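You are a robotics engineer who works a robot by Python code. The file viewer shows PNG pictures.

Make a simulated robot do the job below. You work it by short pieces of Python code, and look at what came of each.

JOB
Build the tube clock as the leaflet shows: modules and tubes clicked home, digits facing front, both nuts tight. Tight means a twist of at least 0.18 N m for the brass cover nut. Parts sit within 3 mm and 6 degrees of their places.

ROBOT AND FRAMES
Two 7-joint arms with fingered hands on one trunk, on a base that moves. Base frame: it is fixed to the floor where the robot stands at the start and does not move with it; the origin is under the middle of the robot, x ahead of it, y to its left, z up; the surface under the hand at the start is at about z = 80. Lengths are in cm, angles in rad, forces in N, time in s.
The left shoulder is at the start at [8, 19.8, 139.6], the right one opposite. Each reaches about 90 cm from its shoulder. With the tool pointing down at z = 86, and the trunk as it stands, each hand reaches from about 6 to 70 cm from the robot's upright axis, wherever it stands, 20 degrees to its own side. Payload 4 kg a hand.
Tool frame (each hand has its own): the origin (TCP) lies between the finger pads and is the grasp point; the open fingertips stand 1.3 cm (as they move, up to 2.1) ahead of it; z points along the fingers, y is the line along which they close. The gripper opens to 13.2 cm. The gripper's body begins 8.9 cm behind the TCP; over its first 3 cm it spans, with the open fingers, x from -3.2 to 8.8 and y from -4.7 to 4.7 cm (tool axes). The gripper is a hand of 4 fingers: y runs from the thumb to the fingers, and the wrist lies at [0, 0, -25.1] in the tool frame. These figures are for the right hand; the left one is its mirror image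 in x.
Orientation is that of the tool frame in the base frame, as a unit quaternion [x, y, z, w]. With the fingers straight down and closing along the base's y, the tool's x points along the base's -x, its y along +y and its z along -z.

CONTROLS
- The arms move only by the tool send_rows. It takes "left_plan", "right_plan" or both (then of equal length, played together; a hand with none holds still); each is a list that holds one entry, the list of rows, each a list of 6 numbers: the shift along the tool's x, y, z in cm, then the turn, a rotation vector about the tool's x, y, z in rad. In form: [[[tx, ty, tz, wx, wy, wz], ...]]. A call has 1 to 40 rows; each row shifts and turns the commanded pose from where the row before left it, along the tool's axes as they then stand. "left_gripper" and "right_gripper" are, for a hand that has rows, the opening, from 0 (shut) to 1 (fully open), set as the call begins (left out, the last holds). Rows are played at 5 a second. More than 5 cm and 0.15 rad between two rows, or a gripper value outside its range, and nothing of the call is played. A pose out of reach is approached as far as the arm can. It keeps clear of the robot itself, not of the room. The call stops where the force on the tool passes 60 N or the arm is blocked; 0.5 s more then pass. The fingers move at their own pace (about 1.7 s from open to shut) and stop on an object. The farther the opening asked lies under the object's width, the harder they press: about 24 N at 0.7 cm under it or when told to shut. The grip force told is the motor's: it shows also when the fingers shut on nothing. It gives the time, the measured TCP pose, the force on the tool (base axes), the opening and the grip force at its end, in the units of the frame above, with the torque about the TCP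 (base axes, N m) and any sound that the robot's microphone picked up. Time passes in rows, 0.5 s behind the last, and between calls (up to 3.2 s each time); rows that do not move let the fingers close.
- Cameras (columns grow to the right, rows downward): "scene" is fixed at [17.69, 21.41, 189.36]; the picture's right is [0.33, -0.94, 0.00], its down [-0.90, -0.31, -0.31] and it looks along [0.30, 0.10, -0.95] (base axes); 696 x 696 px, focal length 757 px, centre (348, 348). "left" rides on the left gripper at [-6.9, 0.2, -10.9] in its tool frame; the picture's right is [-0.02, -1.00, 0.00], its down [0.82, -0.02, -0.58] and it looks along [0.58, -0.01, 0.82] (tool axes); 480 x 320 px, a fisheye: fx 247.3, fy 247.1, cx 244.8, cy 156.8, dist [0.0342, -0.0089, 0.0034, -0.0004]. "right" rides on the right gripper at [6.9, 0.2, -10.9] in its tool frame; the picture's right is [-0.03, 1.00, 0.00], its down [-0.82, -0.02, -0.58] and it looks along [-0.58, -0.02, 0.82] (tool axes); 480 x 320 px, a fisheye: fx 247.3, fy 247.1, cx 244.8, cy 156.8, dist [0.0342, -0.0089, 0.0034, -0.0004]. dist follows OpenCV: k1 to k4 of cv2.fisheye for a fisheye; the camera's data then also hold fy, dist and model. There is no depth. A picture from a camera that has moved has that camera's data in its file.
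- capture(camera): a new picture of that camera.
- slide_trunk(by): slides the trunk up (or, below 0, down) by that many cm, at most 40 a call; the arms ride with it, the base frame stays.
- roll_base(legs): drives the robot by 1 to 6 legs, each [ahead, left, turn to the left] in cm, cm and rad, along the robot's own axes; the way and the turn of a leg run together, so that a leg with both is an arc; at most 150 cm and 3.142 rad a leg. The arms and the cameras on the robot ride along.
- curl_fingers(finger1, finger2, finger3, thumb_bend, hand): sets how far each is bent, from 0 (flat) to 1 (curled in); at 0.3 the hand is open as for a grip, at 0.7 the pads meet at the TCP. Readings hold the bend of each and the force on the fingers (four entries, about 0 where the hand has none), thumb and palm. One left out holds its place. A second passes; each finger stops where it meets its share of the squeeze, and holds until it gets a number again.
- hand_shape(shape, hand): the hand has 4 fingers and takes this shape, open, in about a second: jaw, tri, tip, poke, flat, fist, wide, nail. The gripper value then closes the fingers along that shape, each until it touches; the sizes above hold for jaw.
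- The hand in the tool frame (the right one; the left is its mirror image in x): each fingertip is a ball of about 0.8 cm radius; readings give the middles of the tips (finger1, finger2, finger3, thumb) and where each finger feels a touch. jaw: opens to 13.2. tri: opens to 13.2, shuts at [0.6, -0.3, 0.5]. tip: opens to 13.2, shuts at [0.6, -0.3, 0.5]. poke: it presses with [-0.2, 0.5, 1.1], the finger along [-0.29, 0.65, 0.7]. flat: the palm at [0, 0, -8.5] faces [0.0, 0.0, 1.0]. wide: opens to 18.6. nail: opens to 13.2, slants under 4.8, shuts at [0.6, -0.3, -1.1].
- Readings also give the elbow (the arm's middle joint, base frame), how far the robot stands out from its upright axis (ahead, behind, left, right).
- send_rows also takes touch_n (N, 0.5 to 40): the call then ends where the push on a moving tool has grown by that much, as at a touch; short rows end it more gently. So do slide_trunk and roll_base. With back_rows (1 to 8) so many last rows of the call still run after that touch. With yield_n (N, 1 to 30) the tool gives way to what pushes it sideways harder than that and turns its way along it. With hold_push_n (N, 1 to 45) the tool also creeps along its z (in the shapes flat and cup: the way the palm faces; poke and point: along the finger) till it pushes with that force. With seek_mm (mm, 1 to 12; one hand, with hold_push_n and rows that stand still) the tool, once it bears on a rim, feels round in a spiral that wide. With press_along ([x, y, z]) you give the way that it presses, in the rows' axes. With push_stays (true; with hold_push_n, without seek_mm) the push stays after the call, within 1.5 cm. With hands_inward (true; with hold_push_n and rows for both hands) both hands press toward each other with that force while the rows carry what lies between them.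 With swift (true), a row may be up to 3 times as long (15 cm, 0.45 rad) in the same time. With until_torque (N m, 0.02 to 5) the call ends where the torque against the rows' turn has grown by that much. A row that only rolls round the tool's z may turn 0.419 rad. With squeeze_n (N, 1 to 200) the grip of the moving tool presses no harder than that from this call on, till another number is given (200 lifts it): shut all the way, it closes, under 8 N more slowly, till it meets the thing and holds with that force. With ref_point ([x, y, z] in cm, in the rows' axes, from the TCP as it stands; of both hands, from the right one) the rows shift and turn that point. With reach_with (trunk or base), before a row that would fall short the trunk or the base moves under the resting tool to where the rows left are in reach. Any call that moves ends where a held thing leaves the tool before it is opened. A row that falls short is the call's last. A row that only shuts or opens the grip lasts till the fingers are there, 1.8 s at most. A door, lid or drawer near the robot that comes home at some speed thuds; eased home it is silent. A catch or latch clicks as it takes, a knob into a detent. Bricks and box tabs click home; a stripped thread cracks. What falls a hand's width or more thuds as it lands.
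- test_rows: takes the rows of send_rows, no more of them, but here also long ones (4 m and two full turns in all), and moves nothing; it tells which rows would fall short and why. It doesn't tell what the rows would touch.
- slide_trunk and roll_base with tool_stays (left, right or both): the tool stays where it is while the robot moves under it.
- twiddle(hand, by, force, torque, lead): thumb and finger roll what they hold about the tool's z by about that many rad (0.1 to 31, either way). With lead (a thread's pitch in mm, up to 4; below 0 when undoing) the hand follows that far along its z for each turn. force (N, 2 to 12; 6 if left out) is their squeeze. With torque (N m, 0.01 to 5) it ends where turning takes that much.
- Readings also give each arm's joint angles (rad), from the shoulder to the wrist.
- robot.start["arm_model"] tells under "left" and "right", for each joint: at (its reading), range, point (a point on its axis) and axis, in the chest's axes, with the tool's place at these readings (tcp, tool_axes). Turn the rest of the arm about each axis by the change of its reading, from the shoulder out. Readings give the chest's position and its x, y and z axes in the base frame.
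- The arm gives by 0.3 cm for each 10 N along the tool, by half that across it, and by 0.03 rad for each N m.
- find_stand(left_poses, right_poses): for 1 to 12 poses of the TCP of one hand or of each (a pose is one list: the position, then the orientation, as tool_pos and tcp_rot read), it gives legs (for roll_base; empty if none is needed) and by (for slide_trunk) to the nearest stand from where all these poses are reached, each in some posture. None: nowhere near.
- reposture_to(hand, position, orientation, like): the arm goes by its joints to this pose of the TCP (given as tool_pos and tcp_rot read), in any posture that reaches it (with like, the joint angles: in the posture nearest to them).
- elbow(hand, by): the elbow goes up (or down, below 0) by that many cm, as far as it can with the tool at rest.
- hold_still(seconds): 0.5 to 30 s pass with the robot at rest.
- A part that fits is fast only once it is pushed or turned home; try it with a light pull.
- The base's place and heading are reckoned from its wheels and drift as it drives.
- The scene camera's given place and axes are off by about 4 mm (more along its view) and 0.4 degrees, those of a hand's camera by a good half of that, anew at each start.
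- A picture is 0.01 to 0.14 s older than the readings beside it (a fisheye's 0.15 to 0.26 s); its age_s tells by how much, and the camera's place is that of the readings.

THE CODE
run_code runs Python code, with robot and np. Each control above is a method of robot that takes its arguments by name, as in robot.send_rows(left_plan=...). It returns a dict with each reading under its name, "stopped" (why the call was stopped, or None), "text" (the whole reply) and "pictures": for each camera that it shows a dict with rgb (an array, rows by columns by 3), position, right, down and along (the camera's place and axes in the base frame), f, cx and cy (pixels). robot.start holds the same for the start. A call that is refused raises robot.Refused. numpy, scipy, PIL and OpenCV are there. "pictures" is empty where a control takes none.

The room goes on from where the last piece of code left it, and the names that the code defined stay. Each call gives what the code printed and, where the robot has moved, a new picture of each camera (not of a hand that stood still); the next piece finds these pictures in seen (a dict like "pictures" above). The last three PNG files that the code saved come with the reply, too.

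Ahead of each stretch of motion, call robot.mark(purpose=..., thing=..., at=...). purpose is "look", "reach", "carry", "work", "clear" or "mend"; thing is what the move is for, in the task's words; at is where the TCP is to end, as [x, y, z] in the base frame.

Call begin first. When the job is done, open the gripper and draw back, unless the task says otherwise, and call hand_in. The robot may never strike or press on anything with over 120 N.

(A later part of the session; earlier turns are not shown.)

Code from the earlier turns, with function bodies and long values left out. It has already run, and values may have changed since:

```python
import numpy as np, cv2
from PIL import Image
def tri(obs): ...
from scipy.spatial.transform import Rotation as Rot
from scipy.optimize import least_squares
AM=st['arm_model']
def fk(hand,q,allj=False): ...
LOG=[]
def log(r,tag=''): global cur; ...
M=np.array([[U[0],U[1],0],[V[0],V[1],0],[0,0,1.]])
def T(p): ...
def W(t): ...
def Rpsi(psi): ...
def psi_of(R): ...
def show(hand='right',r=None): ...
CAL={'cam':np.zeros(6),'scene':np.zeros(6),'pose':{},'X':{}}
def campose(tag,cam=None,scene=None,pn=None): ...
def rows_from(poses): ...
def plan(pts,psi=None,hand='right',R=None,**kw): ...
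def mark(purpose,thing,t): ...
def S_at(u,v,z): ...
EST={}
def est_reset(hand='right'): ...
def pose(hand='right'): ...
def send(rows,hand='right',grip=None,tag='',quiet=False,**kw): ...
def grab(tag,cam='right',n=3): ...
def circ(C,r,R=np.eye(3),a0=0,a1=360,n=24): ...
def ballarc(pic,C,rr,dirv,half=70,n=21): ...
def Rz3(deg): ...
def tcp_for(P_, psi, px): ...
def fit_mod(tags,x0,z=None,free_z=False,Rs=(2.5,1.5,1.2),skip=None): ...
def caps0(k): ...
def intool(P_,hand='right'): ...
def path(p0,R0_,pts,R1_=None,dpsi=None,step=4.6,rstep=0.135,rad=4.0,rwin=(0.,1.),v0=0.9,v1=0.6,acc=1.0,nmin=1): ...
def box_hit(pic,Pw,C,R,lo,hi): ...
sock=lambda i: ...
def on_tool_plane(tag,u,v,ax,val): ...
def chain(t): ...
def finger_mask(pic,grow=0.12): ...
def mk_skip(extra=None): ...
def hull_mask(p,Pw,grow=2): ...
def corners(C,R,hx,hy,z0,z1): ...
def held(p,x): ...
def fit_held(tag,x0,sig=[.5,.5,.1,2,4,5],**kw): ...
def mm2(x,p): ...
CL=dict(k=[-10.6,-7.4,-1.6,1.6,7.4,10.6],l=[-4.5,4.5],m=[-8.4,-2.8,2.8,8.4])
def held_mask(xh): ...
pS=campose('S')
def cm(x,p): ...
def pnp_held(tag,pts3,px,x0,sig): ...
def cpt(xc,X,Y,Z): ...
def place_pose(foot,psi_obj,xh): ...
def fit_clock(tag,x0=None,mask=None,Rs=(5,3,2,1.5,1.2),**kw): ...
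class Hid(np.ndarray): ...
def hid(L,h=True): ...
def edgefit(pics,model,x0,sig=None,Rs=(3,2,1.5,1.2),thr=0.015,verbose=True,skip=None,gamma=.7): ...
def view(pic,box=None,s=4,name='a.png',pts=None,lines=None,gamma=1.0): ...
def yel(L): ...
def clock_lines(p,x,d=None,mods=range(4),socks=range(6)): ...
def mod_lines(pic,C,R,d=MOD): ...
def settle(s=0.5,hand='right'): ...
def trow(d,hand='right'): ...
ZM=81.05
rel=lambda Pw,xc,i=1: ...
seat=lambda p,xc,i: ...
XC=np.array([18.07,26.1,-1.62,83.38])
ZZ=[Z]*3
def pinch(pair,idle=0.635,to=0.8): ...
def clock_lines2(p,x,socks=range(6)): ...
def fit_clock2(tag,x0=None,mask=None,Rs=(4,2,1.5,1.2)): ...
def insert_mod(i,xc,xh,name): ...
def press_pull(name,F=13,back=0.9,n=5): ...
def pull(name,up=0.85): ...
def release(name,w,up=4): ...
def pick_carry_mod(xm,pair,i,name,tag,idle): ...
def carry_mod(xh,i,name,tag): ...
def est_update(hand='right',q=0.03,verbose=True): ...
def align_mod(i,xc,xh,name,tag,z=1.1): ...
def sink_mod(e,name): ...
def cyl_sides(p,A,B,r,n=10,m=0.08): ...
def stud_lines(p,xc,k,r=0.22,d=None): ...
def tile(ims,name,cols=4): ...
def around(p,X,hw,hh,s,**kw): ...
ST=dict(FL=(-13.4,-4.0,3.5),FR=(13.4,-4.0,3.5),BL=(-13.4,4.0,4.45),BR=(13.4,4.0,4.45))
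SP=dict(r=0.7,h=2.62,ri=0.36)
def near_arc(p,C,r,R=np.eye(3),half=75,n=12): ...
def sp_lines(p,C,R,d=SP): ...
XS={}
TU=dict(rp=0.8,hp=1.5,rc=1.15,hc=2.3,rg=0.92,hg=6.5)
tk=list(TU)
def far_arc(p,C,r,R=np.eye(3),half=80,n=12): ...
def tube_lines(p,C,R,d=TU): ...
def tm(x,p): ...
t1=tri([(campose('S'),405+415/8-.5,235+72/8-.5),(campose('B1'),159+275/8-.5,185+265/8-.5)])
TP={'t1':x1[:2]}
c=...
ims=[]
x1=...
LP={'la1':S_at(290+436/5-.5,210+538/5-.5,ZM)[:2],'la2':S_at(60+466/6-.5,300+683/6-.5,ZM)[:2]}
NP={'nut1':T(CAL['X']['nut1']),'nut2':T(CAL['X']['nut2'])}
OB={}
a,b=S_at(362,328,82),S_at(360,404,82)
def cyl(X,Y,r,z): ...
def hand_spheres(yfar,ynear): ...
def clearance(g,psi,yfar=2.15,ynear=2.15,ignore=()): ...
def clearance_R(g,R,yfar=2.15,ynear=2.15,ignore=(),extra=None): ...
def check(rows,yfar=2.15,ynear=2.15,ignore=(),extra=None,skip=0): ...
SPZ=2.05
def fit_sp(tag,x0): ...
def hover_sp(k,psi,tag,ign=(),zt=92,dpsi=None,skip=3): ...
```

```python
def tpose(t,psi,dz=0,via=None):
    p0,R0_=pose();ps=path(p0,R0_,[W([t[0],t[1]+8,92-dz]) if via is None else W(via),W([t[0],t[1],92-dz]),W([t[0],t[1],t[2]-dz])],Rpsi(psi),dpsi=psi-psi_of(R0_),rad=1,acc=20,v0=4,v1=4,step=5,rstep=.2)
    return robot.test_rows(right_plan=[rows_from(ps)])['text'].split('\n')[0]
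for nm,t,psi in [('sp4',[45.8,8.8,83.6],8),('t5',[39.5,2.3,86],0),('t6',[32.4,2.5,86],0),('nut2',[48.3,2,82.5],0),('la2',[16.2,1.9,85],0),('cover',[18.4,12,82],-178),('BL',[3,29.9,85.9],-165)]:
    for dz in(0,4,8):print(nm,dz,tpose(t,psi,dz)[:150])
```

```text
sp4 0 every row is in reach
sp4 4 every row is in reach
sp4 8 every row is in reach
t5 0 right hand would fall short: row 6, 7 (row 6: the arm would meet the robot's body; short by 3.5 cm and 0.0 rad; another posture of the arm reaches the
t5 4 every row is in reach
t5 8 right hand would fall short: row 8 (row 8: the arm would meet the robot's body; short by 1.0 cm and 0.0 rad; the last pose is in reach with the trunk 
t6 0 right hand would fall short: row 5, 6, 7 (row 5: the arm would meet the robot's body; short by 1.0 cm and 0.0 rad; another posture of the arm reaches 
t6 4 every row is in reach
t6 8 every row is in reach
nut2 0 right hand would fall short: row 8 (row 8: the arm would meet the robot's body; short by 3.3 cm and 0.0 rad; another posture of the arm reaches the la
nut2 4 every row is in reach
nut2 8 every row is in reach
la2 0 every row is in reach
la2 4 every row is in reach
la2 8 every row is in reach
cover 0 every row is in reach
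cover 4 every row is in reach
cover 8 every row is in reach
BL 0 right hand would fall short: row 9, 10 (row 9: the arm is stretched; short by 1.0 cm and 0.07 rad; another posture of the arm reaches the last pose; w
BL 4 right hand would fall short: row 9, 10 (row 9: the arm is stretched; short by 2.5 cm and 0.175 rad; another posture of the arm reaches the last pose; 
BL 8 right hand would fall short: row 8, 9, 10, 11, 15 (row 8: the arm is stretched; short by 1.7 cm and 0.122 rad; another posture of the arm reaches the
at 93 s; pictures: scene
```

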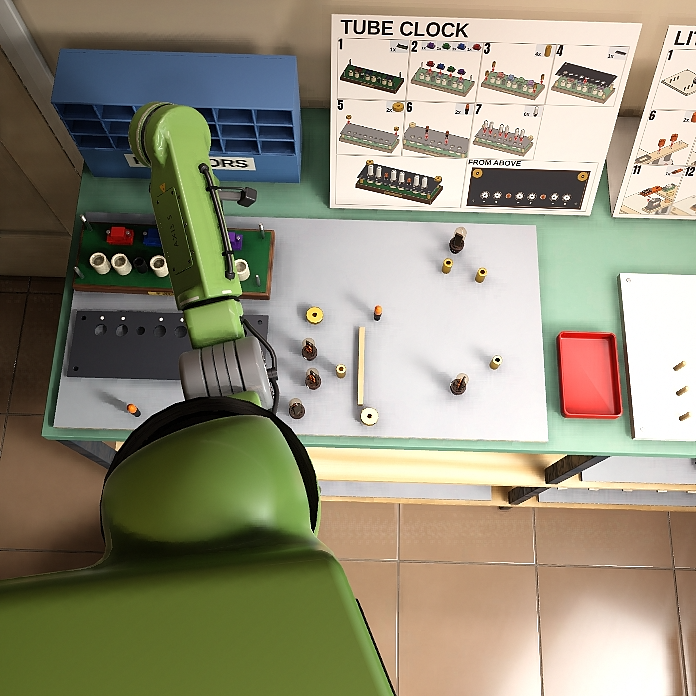

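```python
print(tpose([3,29.9,85.9],-165,4,via=[15,22,88])[:200]);print(tpose([6.6,30.4,86],0,4,via=[15,22,88])[:200])
def trunk(by,name,purpose='clear'):
    mark(purpose,name,T(pose()[0])+[0,0,by]);r=log(robot.slide_trunk(by=by));show()
    for h in('right','left'):EST[h]['p'][2]+=by;est_update(h,q=0.1,verbose=h=='right')
trunk(4.0,'green module')
xs4=hover_sp('sp4',8,'F1',skip=0)
```

```text
every row is in reach
every row is in reach
t=94.4 uvz=[23.1  28.79 89.82] psi=-1.6 tilt=[0. 0.] F=[-0.2  0.6 -0.1] Tq=[-0.03 -0.01 -0.05] w=2.03 g=0.2 ff=[0.1, 0.0, 0.0, 0.0, 0.0, 0.0] stop=None
   q [0.133, 0.152, 0.71, 0.96, 2.304, 2.297, -0.536] elbow [ 31.3  -0.9 111. ] chest z 135.8
   meas-cmd [0.09 0.13 0.01] [-0.01 -0.09 -0.  ]
rows 17 clearance (1.36, 'sp4', 13) | every row is in reach
t=97.5 uvz=[43.41 11.02 92.35] psi=7.7 tilt=[-0.49  0.94] F=[-0.1 -0.1  0.1] Tq=[-0.01 -0.04  0.01] w=2.59 g=0.1 ff=[0.0, 0.0, 0.0, 0.0, 0.0, 0.0] stop=stopped in row 11 (right hand): the arm was blocked (upper arm on the robot's body); the commanded pose is now the measured one
   q [0.665, -0.745, 1.215, 1.457, 2.194, 2.468, -1.347] elbow [ 36.  -18.2 110.3] chest z 135.93
   >> right joints allow a turn about the tool's z of: [4.538, 0.0] | the right upper arm leant on something, up to 88 N | hardest press of base, trunk or arm so far: 88 N | stops so far: 1 | stopped in row 11 (right hand): the arm was blocked (upper arm on the robot's body); the commanded pose is now the measured one
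fit [43.97  8.7 ] n 49 / 56 med 0.14
at 98 s; hardest press of base, trunk or arm so far: 88 N; pictures: scene, right, left, b.png
```

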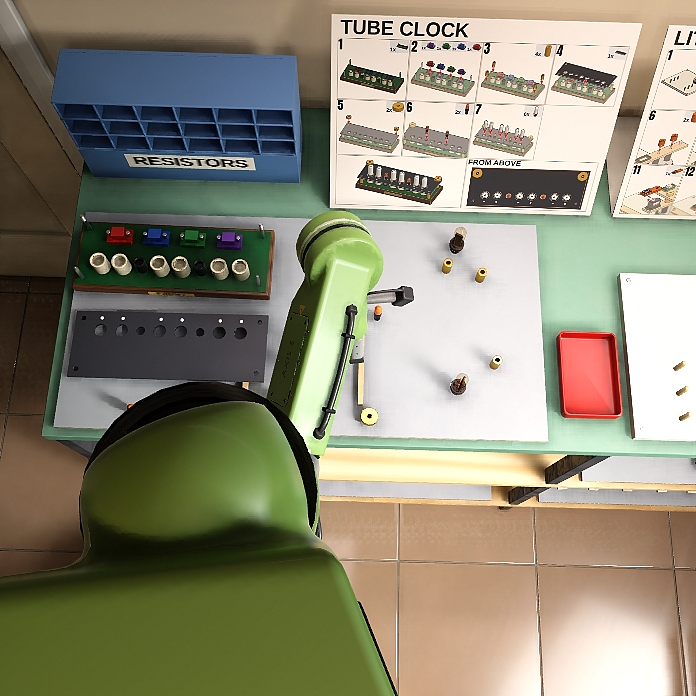

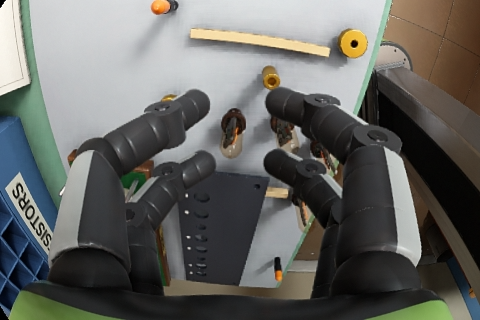

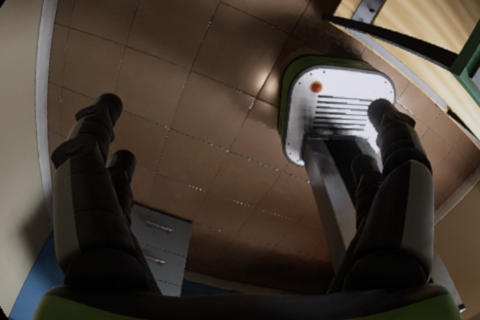

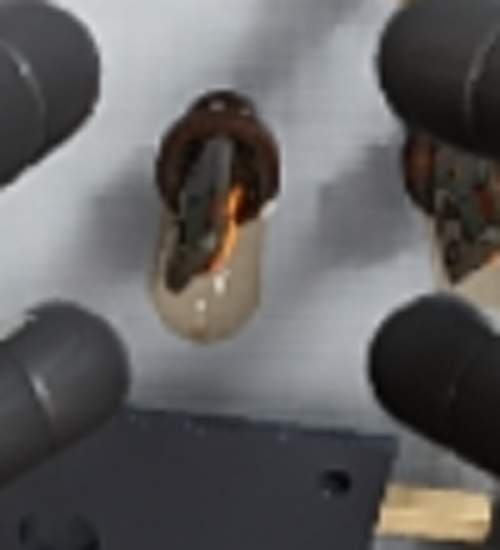

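```python
mark('mend','elbow clear of the trunk',T(pose()[0]))
r=log(robot.elbow(hand='right',by=-5.0));show();est_reset()
def jac(q,hand='right'):
    p,R=fk(hand,q);J=np.zeros((6,7))
    for i in range(7):
        d=np.zeros(7);d[i]=1e-4;p2,R2=fk(hand,q+d);J[:3,i]=(p2-p)/1e-4;J[3:,i]=Rot.from_matrix(R2@R.T).as_rotvec()/1e-4
    return J
def sim_rows(rows,q=None,hand='right',Wt=np.ones(7),sub=2):
    q=np.array(cur[hand+'_joint angles'] if q is None else q,float);p,R=fk(hand,q);out=[q.copy()];rg=np.array(AM[hand]['range'])
    for w in rows:
        p0,R0_=p,R
        for f in np.arange(1,sub+1)/sub:
            p=p0+R0_@np.array(w[:3])*f;R=R0_@Rot.from_rotvec(np.array(w[3:])*f).as_matrix()
            for it in range(2):
                pc,Rc=fk(hand,q);e=np.concatenate([p-pc,Rot.from_matrix(R@Rc.T).as_rotvec()])
                if np.abs(e).max()<1e-3:break
                q=q+Wt*(np.linalg.pinv(jac(q)*Wt)@e)
        out.append(q.copy())
    return np.array(out)
# replay the last move, and earlier long moves, to see whether least joint motion predicts the posture
def rows_between(a,b,n=12):
    pa,Ra=np.array(a['right_tool_pos']),Rot.from_quat(a['right_tcp_rot']).as_matrix();pb,Rb=np.array(b['right_tool_pos']),Rot.from_quat(b['right_tcp_rot']).as_matrix()
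    pb=pb-[0,0,b['chest position'][2]-a['chest position'][2]]
    return rows_from(path(pa,Ra,[pb],Rb))
Ls=[l[1] for l in LOG]
for a,b in zip(Ls[:-1],Ls[1:]):
    if np.linalg.norm(np.array(a['right_tool_pos'])-b['right_tool_pos'])>15 and a['clock']>6.5:
        print(np.round(sim_rows(rows_between(a,b),a['right_joint angles'],sub=1)[-1][:6],2),np.round(b['right_joint angles'][:6],2))
```

```text
t=98.4 uvz=[43.39 11.04 92.33] psi=7.7 tilt=[-0.41  0.85] F=[-0.6 -0.2  0.3] Tq=[ 0.01 -0.    0.04] w=2.59 g=0.1 ff=[0.1, 0.0, 0.1, 0.0, 0.0, 0.0] stop=None
   q [0.665, -0.745, 1.213, 1.457, 2.194, 2.468, -1.347] elbow [ 35.9 -18.  110.1] chest z 135.92
   >> the right upper arm leant on something, up to 59 N | hardest press of base, trunk or arm so far: 88 N | stops so far: 1
[ 1.19 -0.11  1.44  0.47  2.33  2.27] [ 1.18 -0.11  1.39  0.56  2.28  2.33]
[0.01 0.18 0.91 0.7  2.32 2.25] [0.02 0.2  0.85 0.77 2.31 2.29]
[1.12 0.36 0.79 0.5  2.46 2.03] [1.11 0.35 0.81 0.49 2.46 2.03]
[-0.07  0.36  0.69  0.69  2.38  2.17] [-0.08  0.38  0.6   0.8   2.35  2.22]
[ 1.37 -0.21  1.02  1.02  2.31  2.3 ] [ 1.36 -0.26  1.14  0.9   2.35  2.23]
[0.16 0.11 0.9  0.8  2.32 2.27] [0.16 0.14 0.8  0.9  2.28 2.33]
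[ 0.97 -0.18  0.95  1.08  2.27  2.35] [ 0.97 -0.17  0.95  1.08  2.26  2.36]
[0.12 0.14 0.78 0.91 2.29 2.31] [0.13 0.15 0.73 0.96 2.28 2.34]
[ 0.67 -0.75  1.21  1.47  2.19  2.47] [ 0.66 -0.74  1.22  1.46  2.19  2.47]
at 98 s; hardest press of base, trunk or arm so far: 88 N; pictures: scene
```

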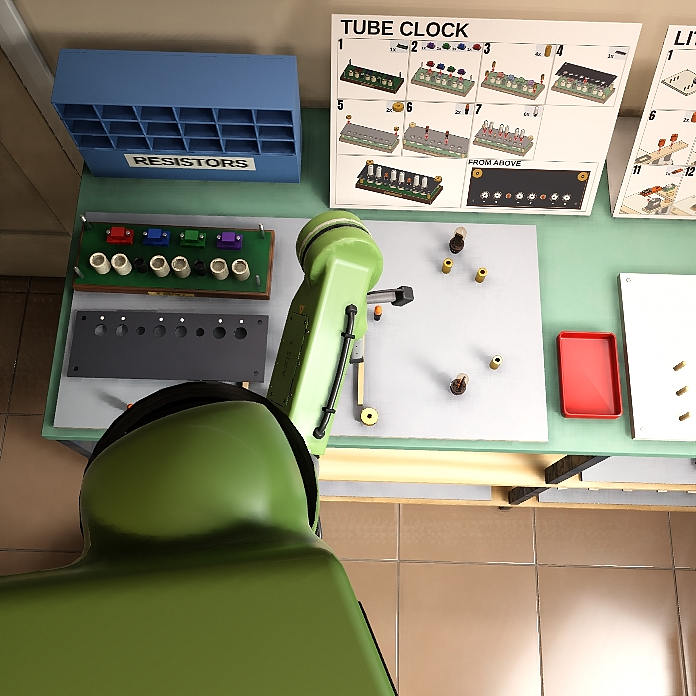

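```python
p0=T(pose()[0]);rows=plan([p0+[1.2,3.8,0]],psi=8,step=1.5)
print(sim_rows(rows)[:,1].round(2))
mark('mend','upper arm off the trunk',p0+[1.2,3.8,0])
r=send(rows)
if not r['stopped']:
    r=log(robot.elbow(hand='right',by=-5.0));show();est_update()
```

```text
[-0.74 -0.7  -0.65 -0.61 -0.58]
t=99.6 uvz=[44.65 14.72 92.37] psi=8.4 tilt=[ 0.07 -0.09] F=[ 0.5 -0.2  0.7] Tq=[-0.01 -0.03 -0.01] w=2.59 g=0.0 ff=[0.1, 0.1, 0.0, 0.1, 0.1, 0.0] stop=None
   q [0.661, -0.581, 1.213, 1.288, 2.171, 2.482, -1.37] elbow [ 37.4 -14.1 110.6] chest z 135.97
   >> right joints allow a turn about the tool's z of: [4.538, -1.396] | the right upper arm leant on something, up to 45 N | hardest press of base, trunk or arm so far: 88 N | stops so far: 1
   meas-cmd [ 0.07 -0.12  0.04] [-0.09 -0.07  0.39]
t=100.4 uvz=[44.65 14.7  92.38] psi=8.4 tilt=[0. 0.] F=[-0.2  0.3  0.5] Tq=[ 0.01 -0.    0.  ] w=2.59 g=0.0 ff=[0.0, 0.0, 0.0, 0.0, 0.0, 0.0] stop=None
   q [0.661, -0.583, 1.213, 1.292, 2.173, 2.48, -1.37] elbow [ 37.2 -14.4 110.7] chest z 135.97
   >> hardest press of base, trunk or arm so far: 88 N | stops so far: 1
   meas-cmd [ 0.03 -0.09  0.03] [0.04 0.03 0.22]
at 100 s; hardest press of base, trunk or arm so far: 88 N; pictures: scene, right
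```

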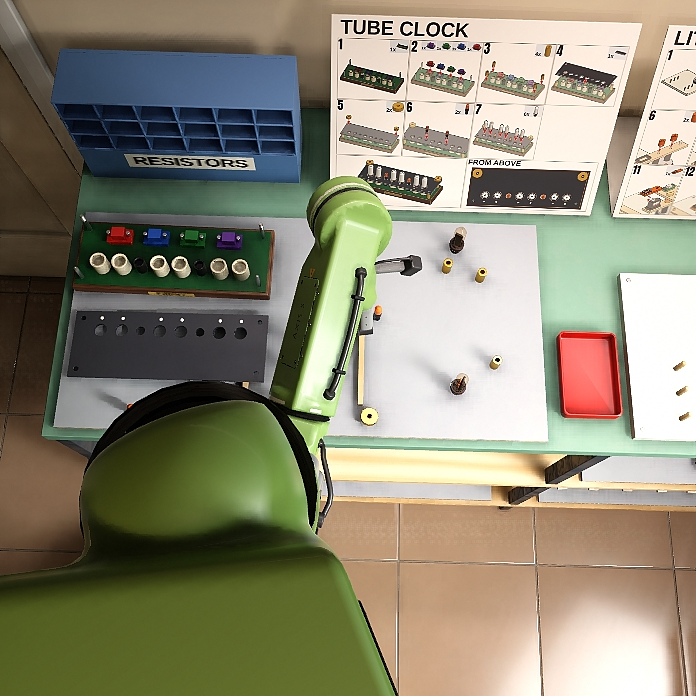

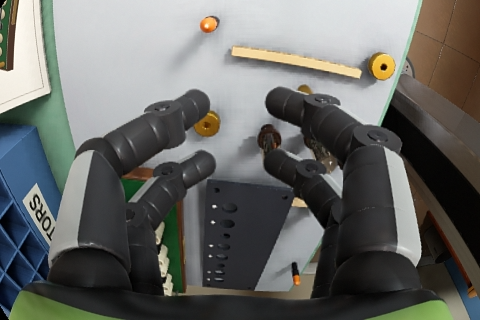

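```python
print([l for l in cur['text'].split('\n') if not l.startswith(('left','right_'))])
def chest():
    return np.array(cur['chest position']),np.array(cur['chest axes']).T
def ik(t,R,q0,j6=None,hand='right'):
    q_=np.array(cur[hand+'_joint angles']);pc,Rc=fk(hand,q_);pe,Re=pose(hand);Rb=Rz3(np.degrees(cur['robot x, y, heading'][2]))
    pt=pc+Rb.T@(W(t)-pe);Rt=Rb.T@R@Re.T@Rb@Rc
    def f(q):
        p,Rr=fk(hand,q);return np.concatenate([p-pt,20*Rot.from_matrix(Rt@Rr.T).as_rotvec(),[10*(q[5]-j6)] if j6 else [],0.01*(q-q0)])
    return least_squares(f,q0).x
q=np.array(cur['right_joint angles'])
g=tcp_for([43.97,8.62,ZM+SPZ],8,-1.82)
rows=plan([g+[0,0,4],g],psi=8);print('natural',sim_rows(rows)[:,1].round(2))
for j6 in(2.5,2.6,2.7,2.78):
    print(j6,ik(T(pose()[0]),Rpsi(8),q,j6).round(2),ik([g[0],g[1],90.5],Rpsi(8),q,j6).round(2))
qq=ik([g[0],g[1],91],Rpsi(8),q,2.66);print(qq.round(2))
pts_=[fk('right',q+f*(qq-q)) for f in np.linspace(0,1,7)]
Rb=Rz3(np.degrees(cur['robot x, y, heading'][2]))
print([T(pose()[0]+Rb@(a-pts_[0][0])).round(1).tolist() for a,b in pts_])
print('then down',sim_rows([[0,0,1.85,0,0,0]]*4,qq)[:,[1,2,5]].round(2).tolist())
```

```text
['clock: 100.4', 'trunk travel left (down, up): [-76.9, 7.1]', 'robot x, y, heading: [1.31, 40.04, 0.714]', 'stands out: [45.3, 27.5, 47.4, 49.7]', 'chest position: [1.02, 40.08, 135.97]', 'chest axes: [[0.7561, 0.6545, -0.0011], [-0.6545, 0.7561, 0.0], [0.0008, 0.0007, 1.0]]', 'hardest press of base, trunk or arm so far: 88 N', 'stops so far: 1']
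natural [-0.58 -0.61 -0.65 -0.7  -0.71 -0.7  -0.68 -0.67]
2.5 [ 0.66 -0.57  1.18  1.32  2.16  2.5  -1.38] [ 0.75 -0.69  1.03  1.59  2.16  2.5  -1.48]
2.6 [ 0.66 -0.49  1.05  1.42  2.08  2.6  -1.46] [ 0.75 -0.6   0.89  1.69  2.08  2.6  -1.55]
2.7 [ 0.66 -0.43  0.93  1.51  1.99  2.7  -1.55] [ 0.75 -0.52  0.75  1.78  1.99  2.7  -1.64]
2.78 [ 0.66 -0.38  0.84  1.58  1.92  2.78 -1.62] [ 0.75 -0.46  0.65  1.85  1.92  2.78 -1.71]
[ 0.75 -0.58  0.86  1.72  2.03  2.66 -1.6 ]
[[44.6, 14.8, 92.3], [44.9, 13.9, 92.0], [45.2, 12.9, 91.7], [45.4, 11.9, 91.5], [45.6, 10.9, 91.3], [45.7, 9.9, 91.1], [45.8, 8.9, 91.0]]
then down [[-0.58, 0.86, 2.66], [-0.54, 0.76, 2.58], [-0.5, 0.67, 2.49], [-0.47, 0.6, 2.4], [-0.45, 0.53, 2.31]]
at 100 s; hardest press of base, trunk or arm so far: 88 N; pictures: none, as the robot has not moved
```

```python
def repost(t,psi,j6,name,purpose='reach',q0=None):
    R=Rpsi(psi);q=np.array(cur['right_joint angles']);qq=ik(t,R,q if q0 is None else q0,j6);print('like',qq.round(2))
    mark(purpose,name,t)
    r=log(robot.reposture_to(hand='right',position=[float(x) for x in W(t)],orientation=[float(x) for x in Rot.from_matrix(R).as_quat()],like=[float(x) for x in qq]));show()
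    EST['right']=dict(p=W(t),R=R,var=0.08**2);est_update();return r
def check(rows,yfar=2.15,ynear=2.15,ignore=(),extra=None,skip=0,j2min=-0.6):
    p,R=pose();out=[]
    for i,w in enumerate(rows):
        for f in(.5,1):
            pp=p+R@np.array(w[:3])*f;RR=R@Rot.from_rotvec(np.array(w[3:])*f).as_matrix()
            if i>=skip and any(w):out.append(clearance_R(T(pp),RR,yfar,ynear,ignore,extra)+(i,))
        p,R=pp,RR
    b=min(out,key=lambda t:t[0]);t=robot.test_rows(right_plan=[rows[:40]])['text'].split('\n')[0]
    Q=sim_rows(rows,sub=1)
    print('rows',len(rows),'clearance',b,'j2 min',Q[:,1].min().round(2),'j6 max',Q[:,5].max().round(2),'j7',Q[:,6].min().round(2),Q[:,6].max().round(2),'|',t[:200])
    return b[0]>0.05 and 'every row is in reach' in t and Q[:,1].min()>j2min and len(rows)<=40
r=repost([g[0],g[1],91],8,2.72,'brass spacer')
rows=plan([g+[0,0,2.2]],psi=8)+ZZ
if r['right_joint angles'][1]>-0.6 and check(rows):
    mark('reach','brass spacer',g+[0,0,2.2]);send(rows)
    grab('F1');p=campose('F1');xs4=fit_sp('F1',XS['sp4'])
    view(p,(190,90,290,200),5,'b.png',lines=sp_lines(p,W([xs4[0],xs4[1],ZM]),np.eye(3)))
```

```text
like [ 0.75 -0.54  0.79  1.77  1.98  2.72 -1.66]
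t=101.8 uvz=[45.65 10.74 91.32] psi=8.2 tilt=[0. 0.] F=[-0.4  0.1  0. ] Tq=[-0.01  0.    0.  ] w=2.59 g=0.0 ff=[0.0, 0.0, 0.0, 0.0, 0.1, 0.1] stop=stopped (right hand): the arm was blocked (upper arm on the robot's body); the commanded pose is now the measured one
   q [0.73, -0.723, 1.197, 1.424, 2.206, 2.436, -1.4] elbow [ 36.1 -17.9 110. ] chest z 135.97
   >> the right upper arm leant on something, up to 54 N | hardest press of base, trunk or arm so far: 88 N | stops so far: 2 | stopped (right hand): the arm was blocked (upper arm on the robot's body); the commanded pose is now the measured one
   meas-cmd [-0.12  1.87  0.32] [0.   0.   0.23]
at 102 s; hardest press of base, trunk or arm so far: 88 N; pictures: scene, right
```

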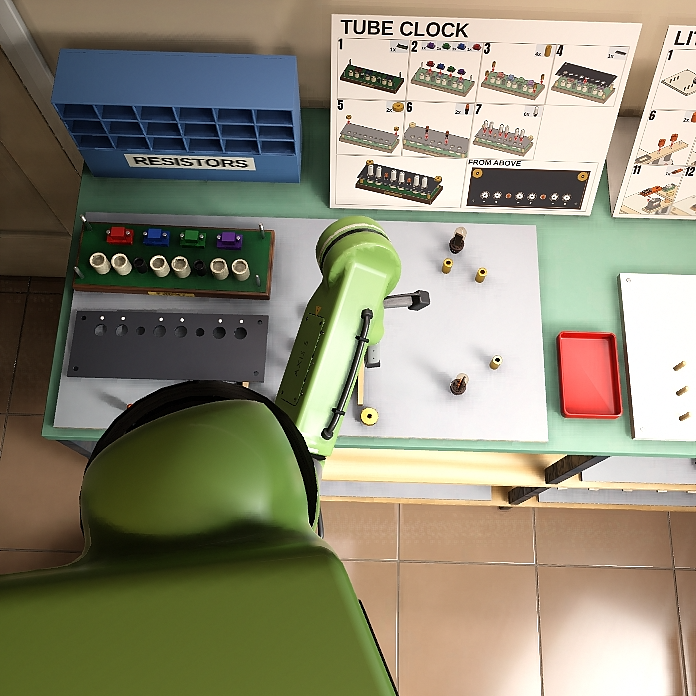

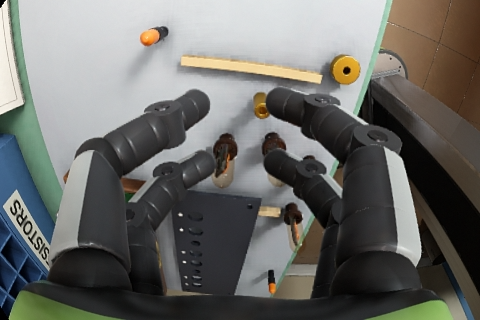

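```python
est_reset()
def inward(Q): return 16.8*np.sin(-np.minimum(Q[:,1],0))*np.sin(np.maximum(Q[:,0],0))
def check(rows,yfar=2.15,ynear=2.15,ignore=(),extra=None,skip=0,lim=5.0):
    p,R=pose();out=[]
    for i,w in enumerate(rows):
        for f in(.5,1):
            pp=p+R@np.array(w[:3])*f;RR=R@Rot.from_rotvec(np.array(w[3:])*f).as_matrix()
            if i>=skip and any(w):out.append(clearance_R(T(pp),RR,yfar,ynear,ignore,extra)+(i,))
        p,R=pp,RR
    b=min(out,key=lambda t:t[0]);t=robot.test_rows(right_plan=[rows[:40]])['text'].split('\n')[0]
    Q=sim_rows(rows,sub=1);I=inward(Q);bad=I[1:].max()>max(lim,I[0]+0.01) or (Q[:,1].min()<-0.85)
    print('rows',len(rows),'clearance',b,'inward',I[0].round(1),I[1:].max().round(1),'j2 min',Q[:,1].min().round(2),'j6 max',Q[:,5].max().round(2),'j7',Q[:,6].min().round(2),Q[:,6].max().round(2),'|',t[:200])
    return b[0]>0.05 and 'every row is in reach' in t and not bad and len(rows)<=40
psi=-20;g=tcp_for([XS['sp2'][0],XS['sp2'][1],ZM+SPZ],psi,-1.82);h=g+[0,0,2.2]
rows=plan([[46.5,19,92],[g[0],g[1],92],h],psi=psi,rwin=(.18,.8),rad=3)+ZZ
print(inward(sim_rows(rows,sub=1)).round(1))
if check(rows):
    mark('reach','brass spacer',h);send(rows)
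    grab('G1');p=campose('G1');x=fit_sp('G1',XS['sp2'])
    view(p,(190,90,290,200),5,'b.png',lines=sp_lines(p,W([x[0],x[1],ZM]),np.eye(3)))
```

```text
[ 7.4  6.9  6.   4.7  3.5  2.4  1.  -0.  -0.  -0.  -0.  -0.  -0.  -0.
 -0.  -0.  -0. ]
rows 16 clearance (1.36, 'sp2', 12) inward 7.4 6.9 j2 min -0.72 j6 max 2.45 j7 -1.4 -0.96 | every row is in reach
t=105.2 uvz=[66.98 23.74 85.6 ] psi=-20.1 tilt=[ 0.15 -0.05] F=[ 0.3 -0.7  0.2] Tq=[-0.    0.03  0.02] w=2.59 g=0.0 ff=[0.0, 0.1, 0.1, 0.0, 0.0, 0.1] stop=None
   q [1.044, 0.337, 0.552, 0.754, 2.47, 2.014, -0.953] elbow [ 48.7  -0.9 112.1] chest z 135.92
   >> right joints allow a turn about the tool's z of: [4.014, -2.094] | the right upper arm leant on something, up to 33 N | hardest press of base, trunk or arm so far: 88 N | stops so far: 2
   meas-cmd [ 0.08 -0.09 -0.2 ] [-0.05 -0.15 -0.09]
fit [65.23 24.45] n 55 / 56 med 0.25
at 105 s; hardest press of base, trunk or arm so far: 88 N; pictures: scene, right, b.png
```

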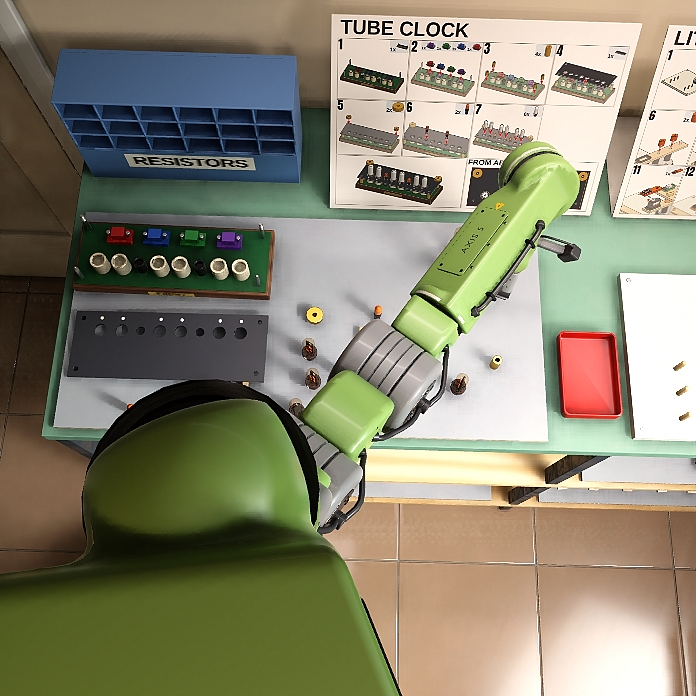

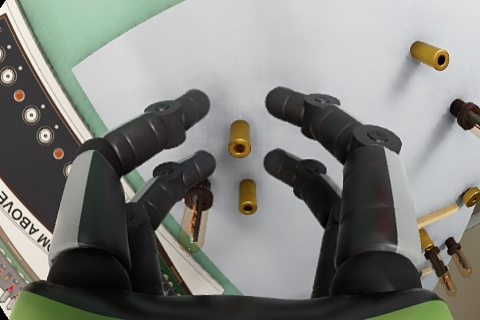

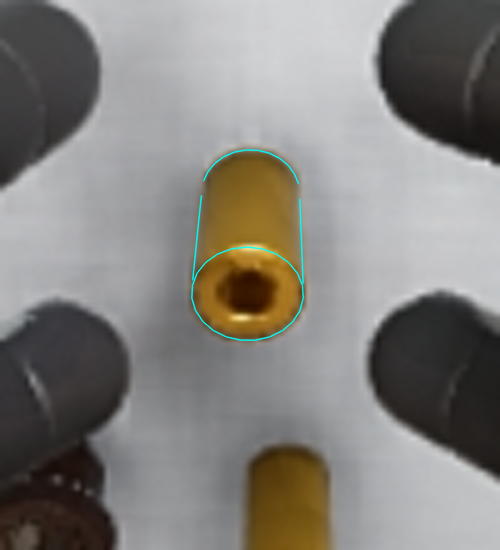

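```python
def fit_sp_held(tag,x0,sig=[.3,.3,.02,3,5,.001],Rs=(3,2,1.5,1.2)):
    p=campose(tag,pn=np.zeros(6))
    def m(x,pp):
        C,R=held(pp,x);L=sp_lines(pp,C,R);B=C+R@[0,0,SP['h']]
        s=cyl_sides(pp,C,C+R@[0,0,1.0],SP['r'],6)
        return [circ(B,SP['r'],R,-50,50,8),circ(B,SP['r'],R,130,230,8),circ(B,SP['r'],R,55,125,5),circ(B,SP['r'],R,235,305,5)]+s+[L[-1]]
    return edgefit([p],m,x0,sig=sig,Rs=Rs),m
def cyl_mask(xh,r,h):
    def f(p):
        C,R=held(p,xh);return hull_mask(p,np.vstack([circ(C,r,R),circ(C+R@[0,0,h],r,R)]))
    return f
def pick_sp(k,x,psi,tag,idle=0.655):
    g=tcp_for([x[0],x[1],ZM+SPZ],psi,-1.82);mark('reach','brass spacer',g)
    r=send(plan([g+[0,0,1.2],g],psi=psi,step=0.8,rad=1),quiet=True)
    ok=pinch('far',idle);grab(tag);xh,m=fit_sp_held(tag,[-1.82,0,SPZ+.5,0,0,0]);OB.pop(k,None)
    return ok,xh
def carry_sp(xh,stud,psi,tag,dpsi=None,zt=92.3):
    X,Y,H=ST[stud];h,_=place_pose(cpt(XC,X,Y,H+0.55),psi,list(xh[:5])+[0]);p0=T(pose()[0])
    rows=plan([[p0[0],p0[1],zt],[h[0],h[1],zt],h],psi=psi,dpsi=dpsi,rwin=(.2,.85),rad=2.5,v1=.4)+ZZ
    if not check(rows,1.3,1.6,extra=[[xh[0],xh[1],xh[2]-.7,.75]],ignore=['stud'+stud]):return None
    mark('carry','brass spacer',h);send(rows);return look_sp(xh,stud,tag)
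def look_sp(xh,stud,tag):
    grab(tag);p=campose(tag);xh,m=fit_sp_held(tag,xh,Rs=(2,1.5,1.2));X,Y,H=ST[stud]
    xc=fit_clock2(tag,XC,cyl_mask(xh,.7,2.62));C,R=held(p,xh);e=T(C)-cpt(xc,X,Y,H);print('foot - stud top (uvz)',e.round(2))
    a=view(p,None,2,None,gamma=.7,lines=clock_lines2(p,xc));b=view(p,(205,100,275,200),6,None,gamma=.6,lines=yel(m(xh,p))+stud_lines(p,xc,stud,.28))
    tile([b],'b.png',1);Image.fromarray(a).save('a.png');return xh,xc,e
ok,xh=pick_sp('sp2',x,-20,'G2')
if ok: res=carry_sp(xh,'BR',0,'G3')
```

```text
pinch ff [0.0, 7.3, 7.2, 0.0, 0.0, 0.0] tips [[1.8, 1.79, 0.46], [-1.76, 1.23, 0.33], [-1.76, -1.2, 0.31], [1.8, -1.59, 0.5]] touch [None, [-1.95, 0.6, 0.31], [-1.83, -0.68, 0.27], None] F [-0.3  0.3  0.7] None
fit [-1.9  -0.05  2.55  1.28  1.99  0.  ] n 47 / 50 med 0.16
rows 18 clearance (3.09, 't1', 0) inward -0.0 -0.0 j2 min 0.02 j6 max 2.39 j7 -1.1 -0.8 | every row is in reach
t=110.8 uvz=[33.48 29.37 91.07] psi=-0.1 tilt=[-0.35 -0.11] F=[ 0.2  0.6 -0.9] Tq=[0.   0.04 0.01] w=1.76 g=7.1 ff=[0.0, 7.4, 7.3, 0.0, 0.0, 0.1] stop=None
   q [0.353, 0.091, 0.792, 0.967, 2.272, 2.351, -0.817] elbow [ 35.2  -0.8 111.5] chest z 135.93
   >> right joints allow a turn about the tool's z of: [4.014, -2.269] | hardest press of base, trunk or arm so far: 88 N | stops so far: 2
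   meas-cmd [ 0.   -0.3   0.14] [-0.11  0.34 -0.09]
fit [-1.84 -0.05  2.55  0.3  -0.34  0.  ] n 48 / 50 med 0.18
fit [18.09 26.25 -1.57 83.2 ] n 332 / 576 med 0.29
foot - stud top (uvz) [ 0.05 -0.25  0.77]
at 111 s; hardest press of base, trunk or arm so far: 88 N; pictures: scene, right, b.png, a.png
```

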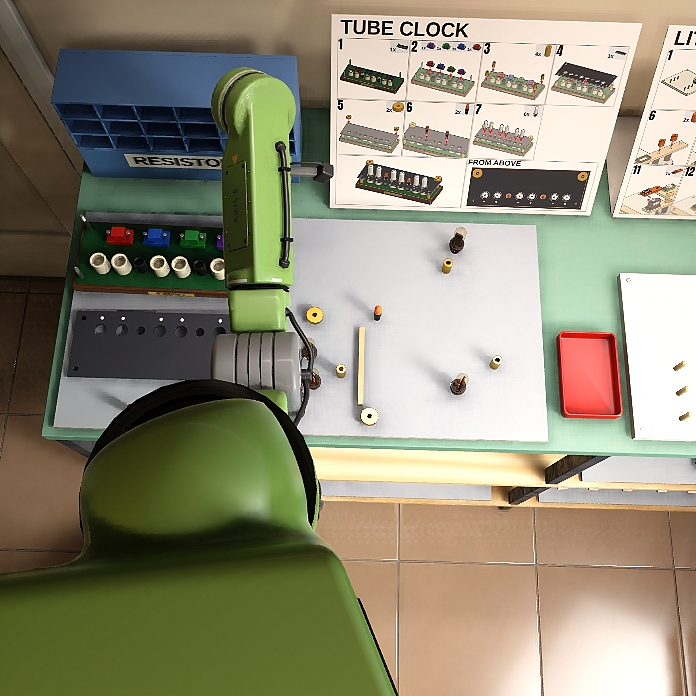

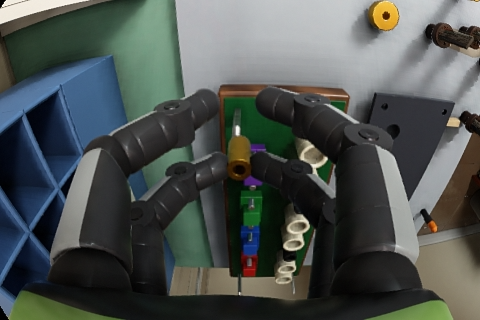

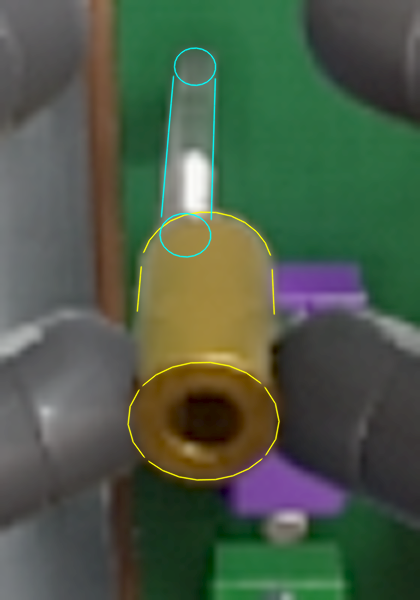

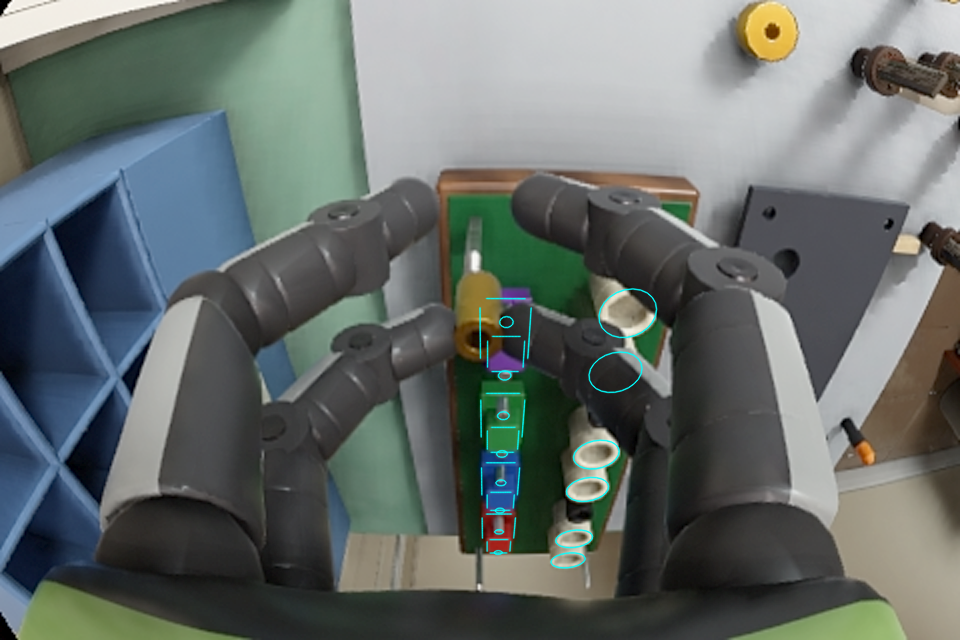

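```python
def lower_sp(e,stud,touch=3):
    H=ST[stud][2];z0=T(pose()[0])[2]-e[2]-H
    mark('carry','brass spacer',T(pose()[0])-[e[0],e[1],e[2]+H])
    d1=max(e[2]-0.3,0.05);rows=[trow([-e[0]/2,-e[1]/2,-d1/2])]*2+[trow([0,0,-.1])]+[trow([0,0,-.2])]*5
    rest=e[2]+H-d1-1.1-0.4;n=int(np.ceil(rest/.5));rows+=[trow([0,0,-rest/n])]*n+[trow([0,0,-.2])]*3
    r=send(rows,touch_n=touch);dz=T(r['right_tool_pos'])[2]-z0;print('foot above board',round(dz,2),r['right_fingertips']);return dz
xh,xc,e=res
dz=lower_sp(np.array([0.04,-0.2,e[2]]),'BR')
grab('G4');p=campose('G4');view(p,(190,90,290,210),5,'b.png',gamma=.6)
```

```text
t=114.7 uvz=[33.34 29.59 85.63] psi=-0.1 tilt=[-0.44 -0.18] F=[-0.6  0.4  2.5] Tq=[ 0.02  0.03 -0.01] w=1.76 g=7.7 ff=[0.0, 7.5, 8.0, 0.0, 0.1, 0.1] stop=None
   q [0.353, 0.143, 0.625, 0.958, 2.407, 2.143, -0.684] elbow [ 35.5  -1.4 109.8] chest z 135.93
   >> right joints allow a turn about the tool's z of: [3.665, -2.443] | hardest press of base, trunk or arm so far: 88 N | stops so far: 2
   meas-cmd [-0.1  -0.19  0.08] [-0.15  0.35 -0.07]
foot above board -0.12 [[1.8, 1.79, 0.46], [-1.76, 1.23, 0.33], [-1.76, -1.2, 0.31], [1.8, -1.59, 0.5]]
at 115 s; hardest press of base, trunk or arm so far: 88 N; pictures: scene, right, b.png
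```

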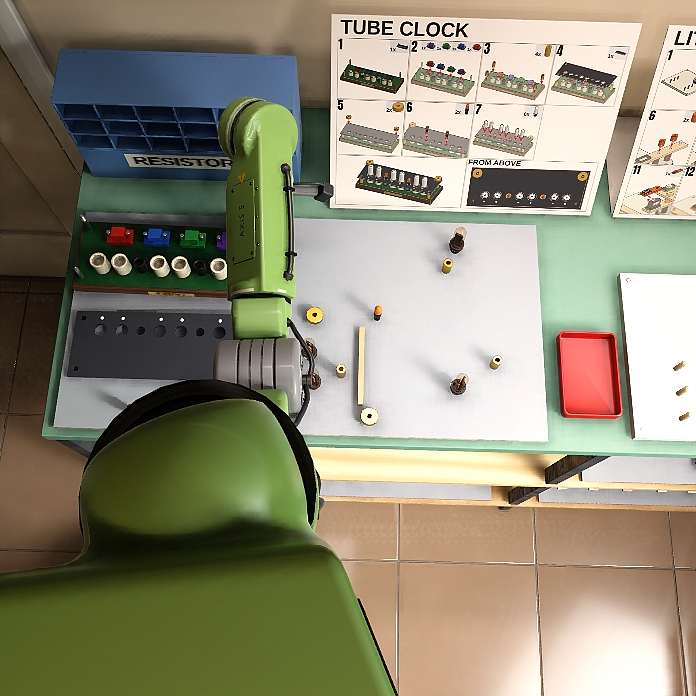

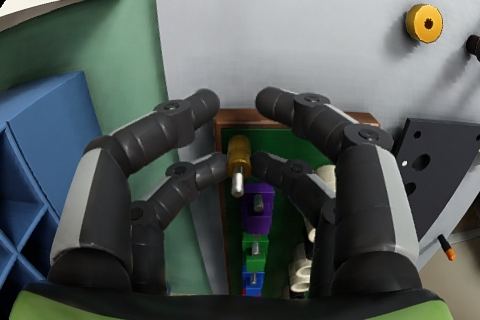

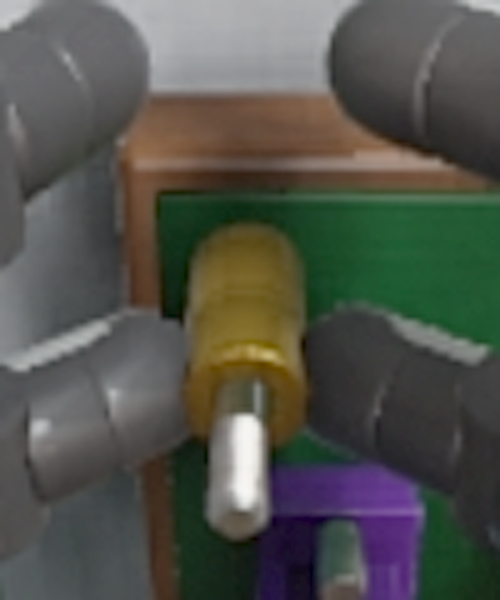

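```python
OB['spBR']=[cyl(13.4,4,.7,2.62)]
print([(ps,)+clearance(tcp_for([XS['sp1'][0],XS['sp1'][1],ZM+SPZ],ps,-1.82),ps,ignore=['sp1']) for ps in range(-90,-170,-10)])
def hover_sp(k,psi,tag,ign=(),zt=91.5,dpsi=None,skip=3,z0=None):
    g=tcp_for([XS[k][0],XS[k][1],ZM+SPZ],psi,-1.82);p0=T(pose()[0]);h=g+[0,0,2.2]
    rows=plan([[p0[0],p0[1],z0 or zt],[g[0],g[1],zt],h],psi=psi,dpsi=dpsi,rwin=(.15,.8),rad=2.0)+ZZ
    if not check(rows,ignore=list(ign),skip=skip):return None
    mark('reach','brass spacer',h);send(rows,grip=2.7/13.2)
    grab(tag);p=campose(tag);x=fit_sp(tag,XS[k])
    view(p,(190,90,290,200),4,'b.png',lines=sp_lines(p,W([x[0],x[1],ZM]),np.eye(3)));return x
release('brass spacer',2.2)
x=hover_sp('sp1',-130,'H1')
```

```text
[(-90, 1.7, 't1'), (-100, 2.06, 't1'), (-110, 2.41, 't1'), (-120, 2.28, 't1'), (-130, 1.92, 't1'), (-140, 1.56, 't1'), (-150, 1.16, 't1'), (-160, 0.74, 't1')]
released [0.0, 0.0, 0.2, 0.1, 0.0, 0.0] 2.12
rows 27 clearance (1.36, 'sp1', 23) inward -0.0 -0.0 j2 min 0.07 j6 max 2.51 j7 -0.79 0.97 | every row is in reach
t=121.0 uvz=[58.91 24.57 85.84] psi=-130.0 tilt=[-0.1   0.06] F=[ 1.2 -0.4  0.4] Tq=[-0.    0.03  0.04] w=2.65 g=0.0 ff=[0.1, 0.1, 0.0, 0.0, 0.0, 0.0] stop=None
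   q [0.902, 0.283, 0.333, 1.164, 2.349, 2.231, 0.979] elbow [ 44.6  -2.4 108.3] chest z 135.89
   >> right joints allow a turn about the tool's z of: [1.92, -4.189] | hardest press of base, trunk or arm so far: 88 N | stops so far: 2
   meas-cmd [0.01 0.14 0.04] [0.06 0.1  0.01]
fit [60.07 25.83] n 55 / 56 med 0.17
at 121 s; hardest press of base, trunk or arm so far: 88 N; pictures: scene, right, b.png
```

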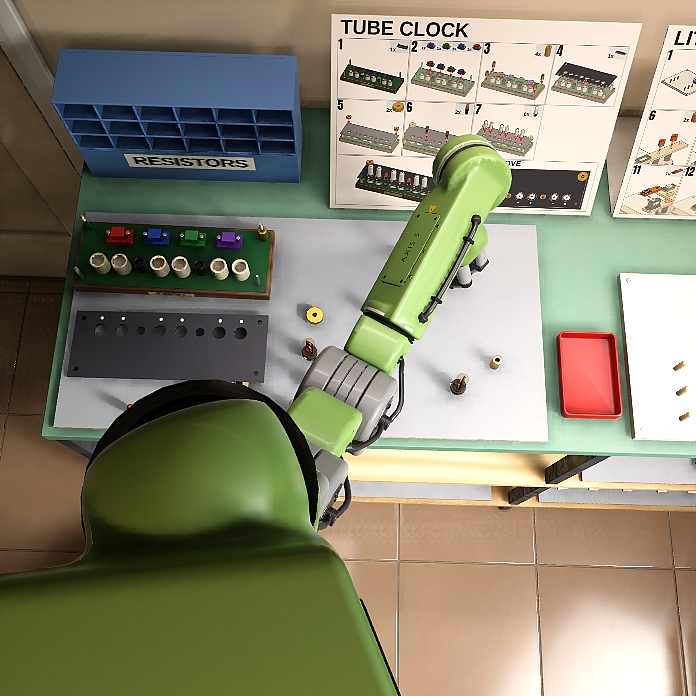

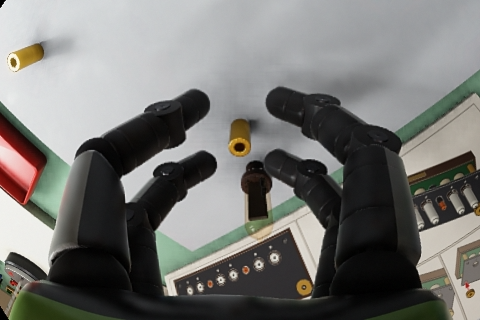

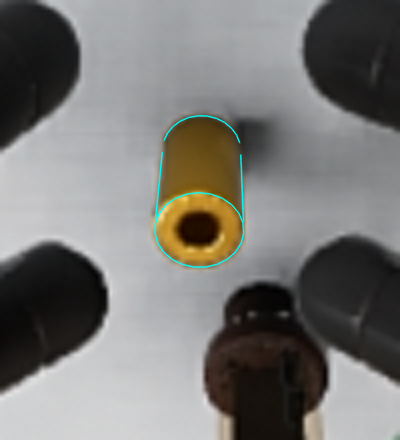

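```python
ok,xh=pick_sp('sp1',x,-130,'H2')
if ok: res=carry_sp(xh,'BL',-160,'H3')
```

```text
pinch ff [0.1, 7.5, 7.5, 0.0, 0.1, 0.0] tips [[1.87, 1.57, 0.42], [-1.81, 1.22, 0.3], [-1.82, -1.2, 0.19], [1.81, -1.58, 0.42]] touch [None, [-1.8, 0.66, 0.33], [-1.92, -0.55, 0.18], None] F [ 0.2  0.4 -0.8] None
fit [-1.93  0.04  2.55  0.17  0.05  0.  ] n 49 / 50 med 0.2
rows 23 clearance (1.81, 't1', 0) inward -0.0 -0.0 j2 min 0.11 j6 max 2.69 j7 0.8 2.68 | every row is in reach
t=128.3 uvz=[ 3.   29.67 90.96] psi=-159.9 tilt=[-0.17  0.16] F=[-0.2  0.1 -0.6] Tq=[0.02 0.03 0.02] w=1.73 g=7.2 ff=[0.0, 7.4, 7.2, 0.1, 0.0, 0.0] stop=None
   q [-0.202, 0.834, -0.044, 0.925, 2.414, 2.119, 2.674] elbow [ 21.    4.5 115.2] chest z 135.99
   >> right joints allow a turn about the tool's z of: [0.175, -5.76] | hardest press of base, trunk or arm so far: 88 N | stops so far: 2
   meas-cmd [ 0.01 -0.11  0.03] [0.16 0.17 0.14]
fit [-1.94  0.02  2.55  0.35 -0.28  0.  ] n 45 / 50 med 0.22
fit [18.26 26.19 -1.79 83.4 ] n 120 / 576 med 0.21
foot - stud top (uvz) [-0.19 -0.16  0.53]
at 128 s; hardest press of base, trunk or arm so far: 88 N; pictures: scene, right, b.png, a.png
```

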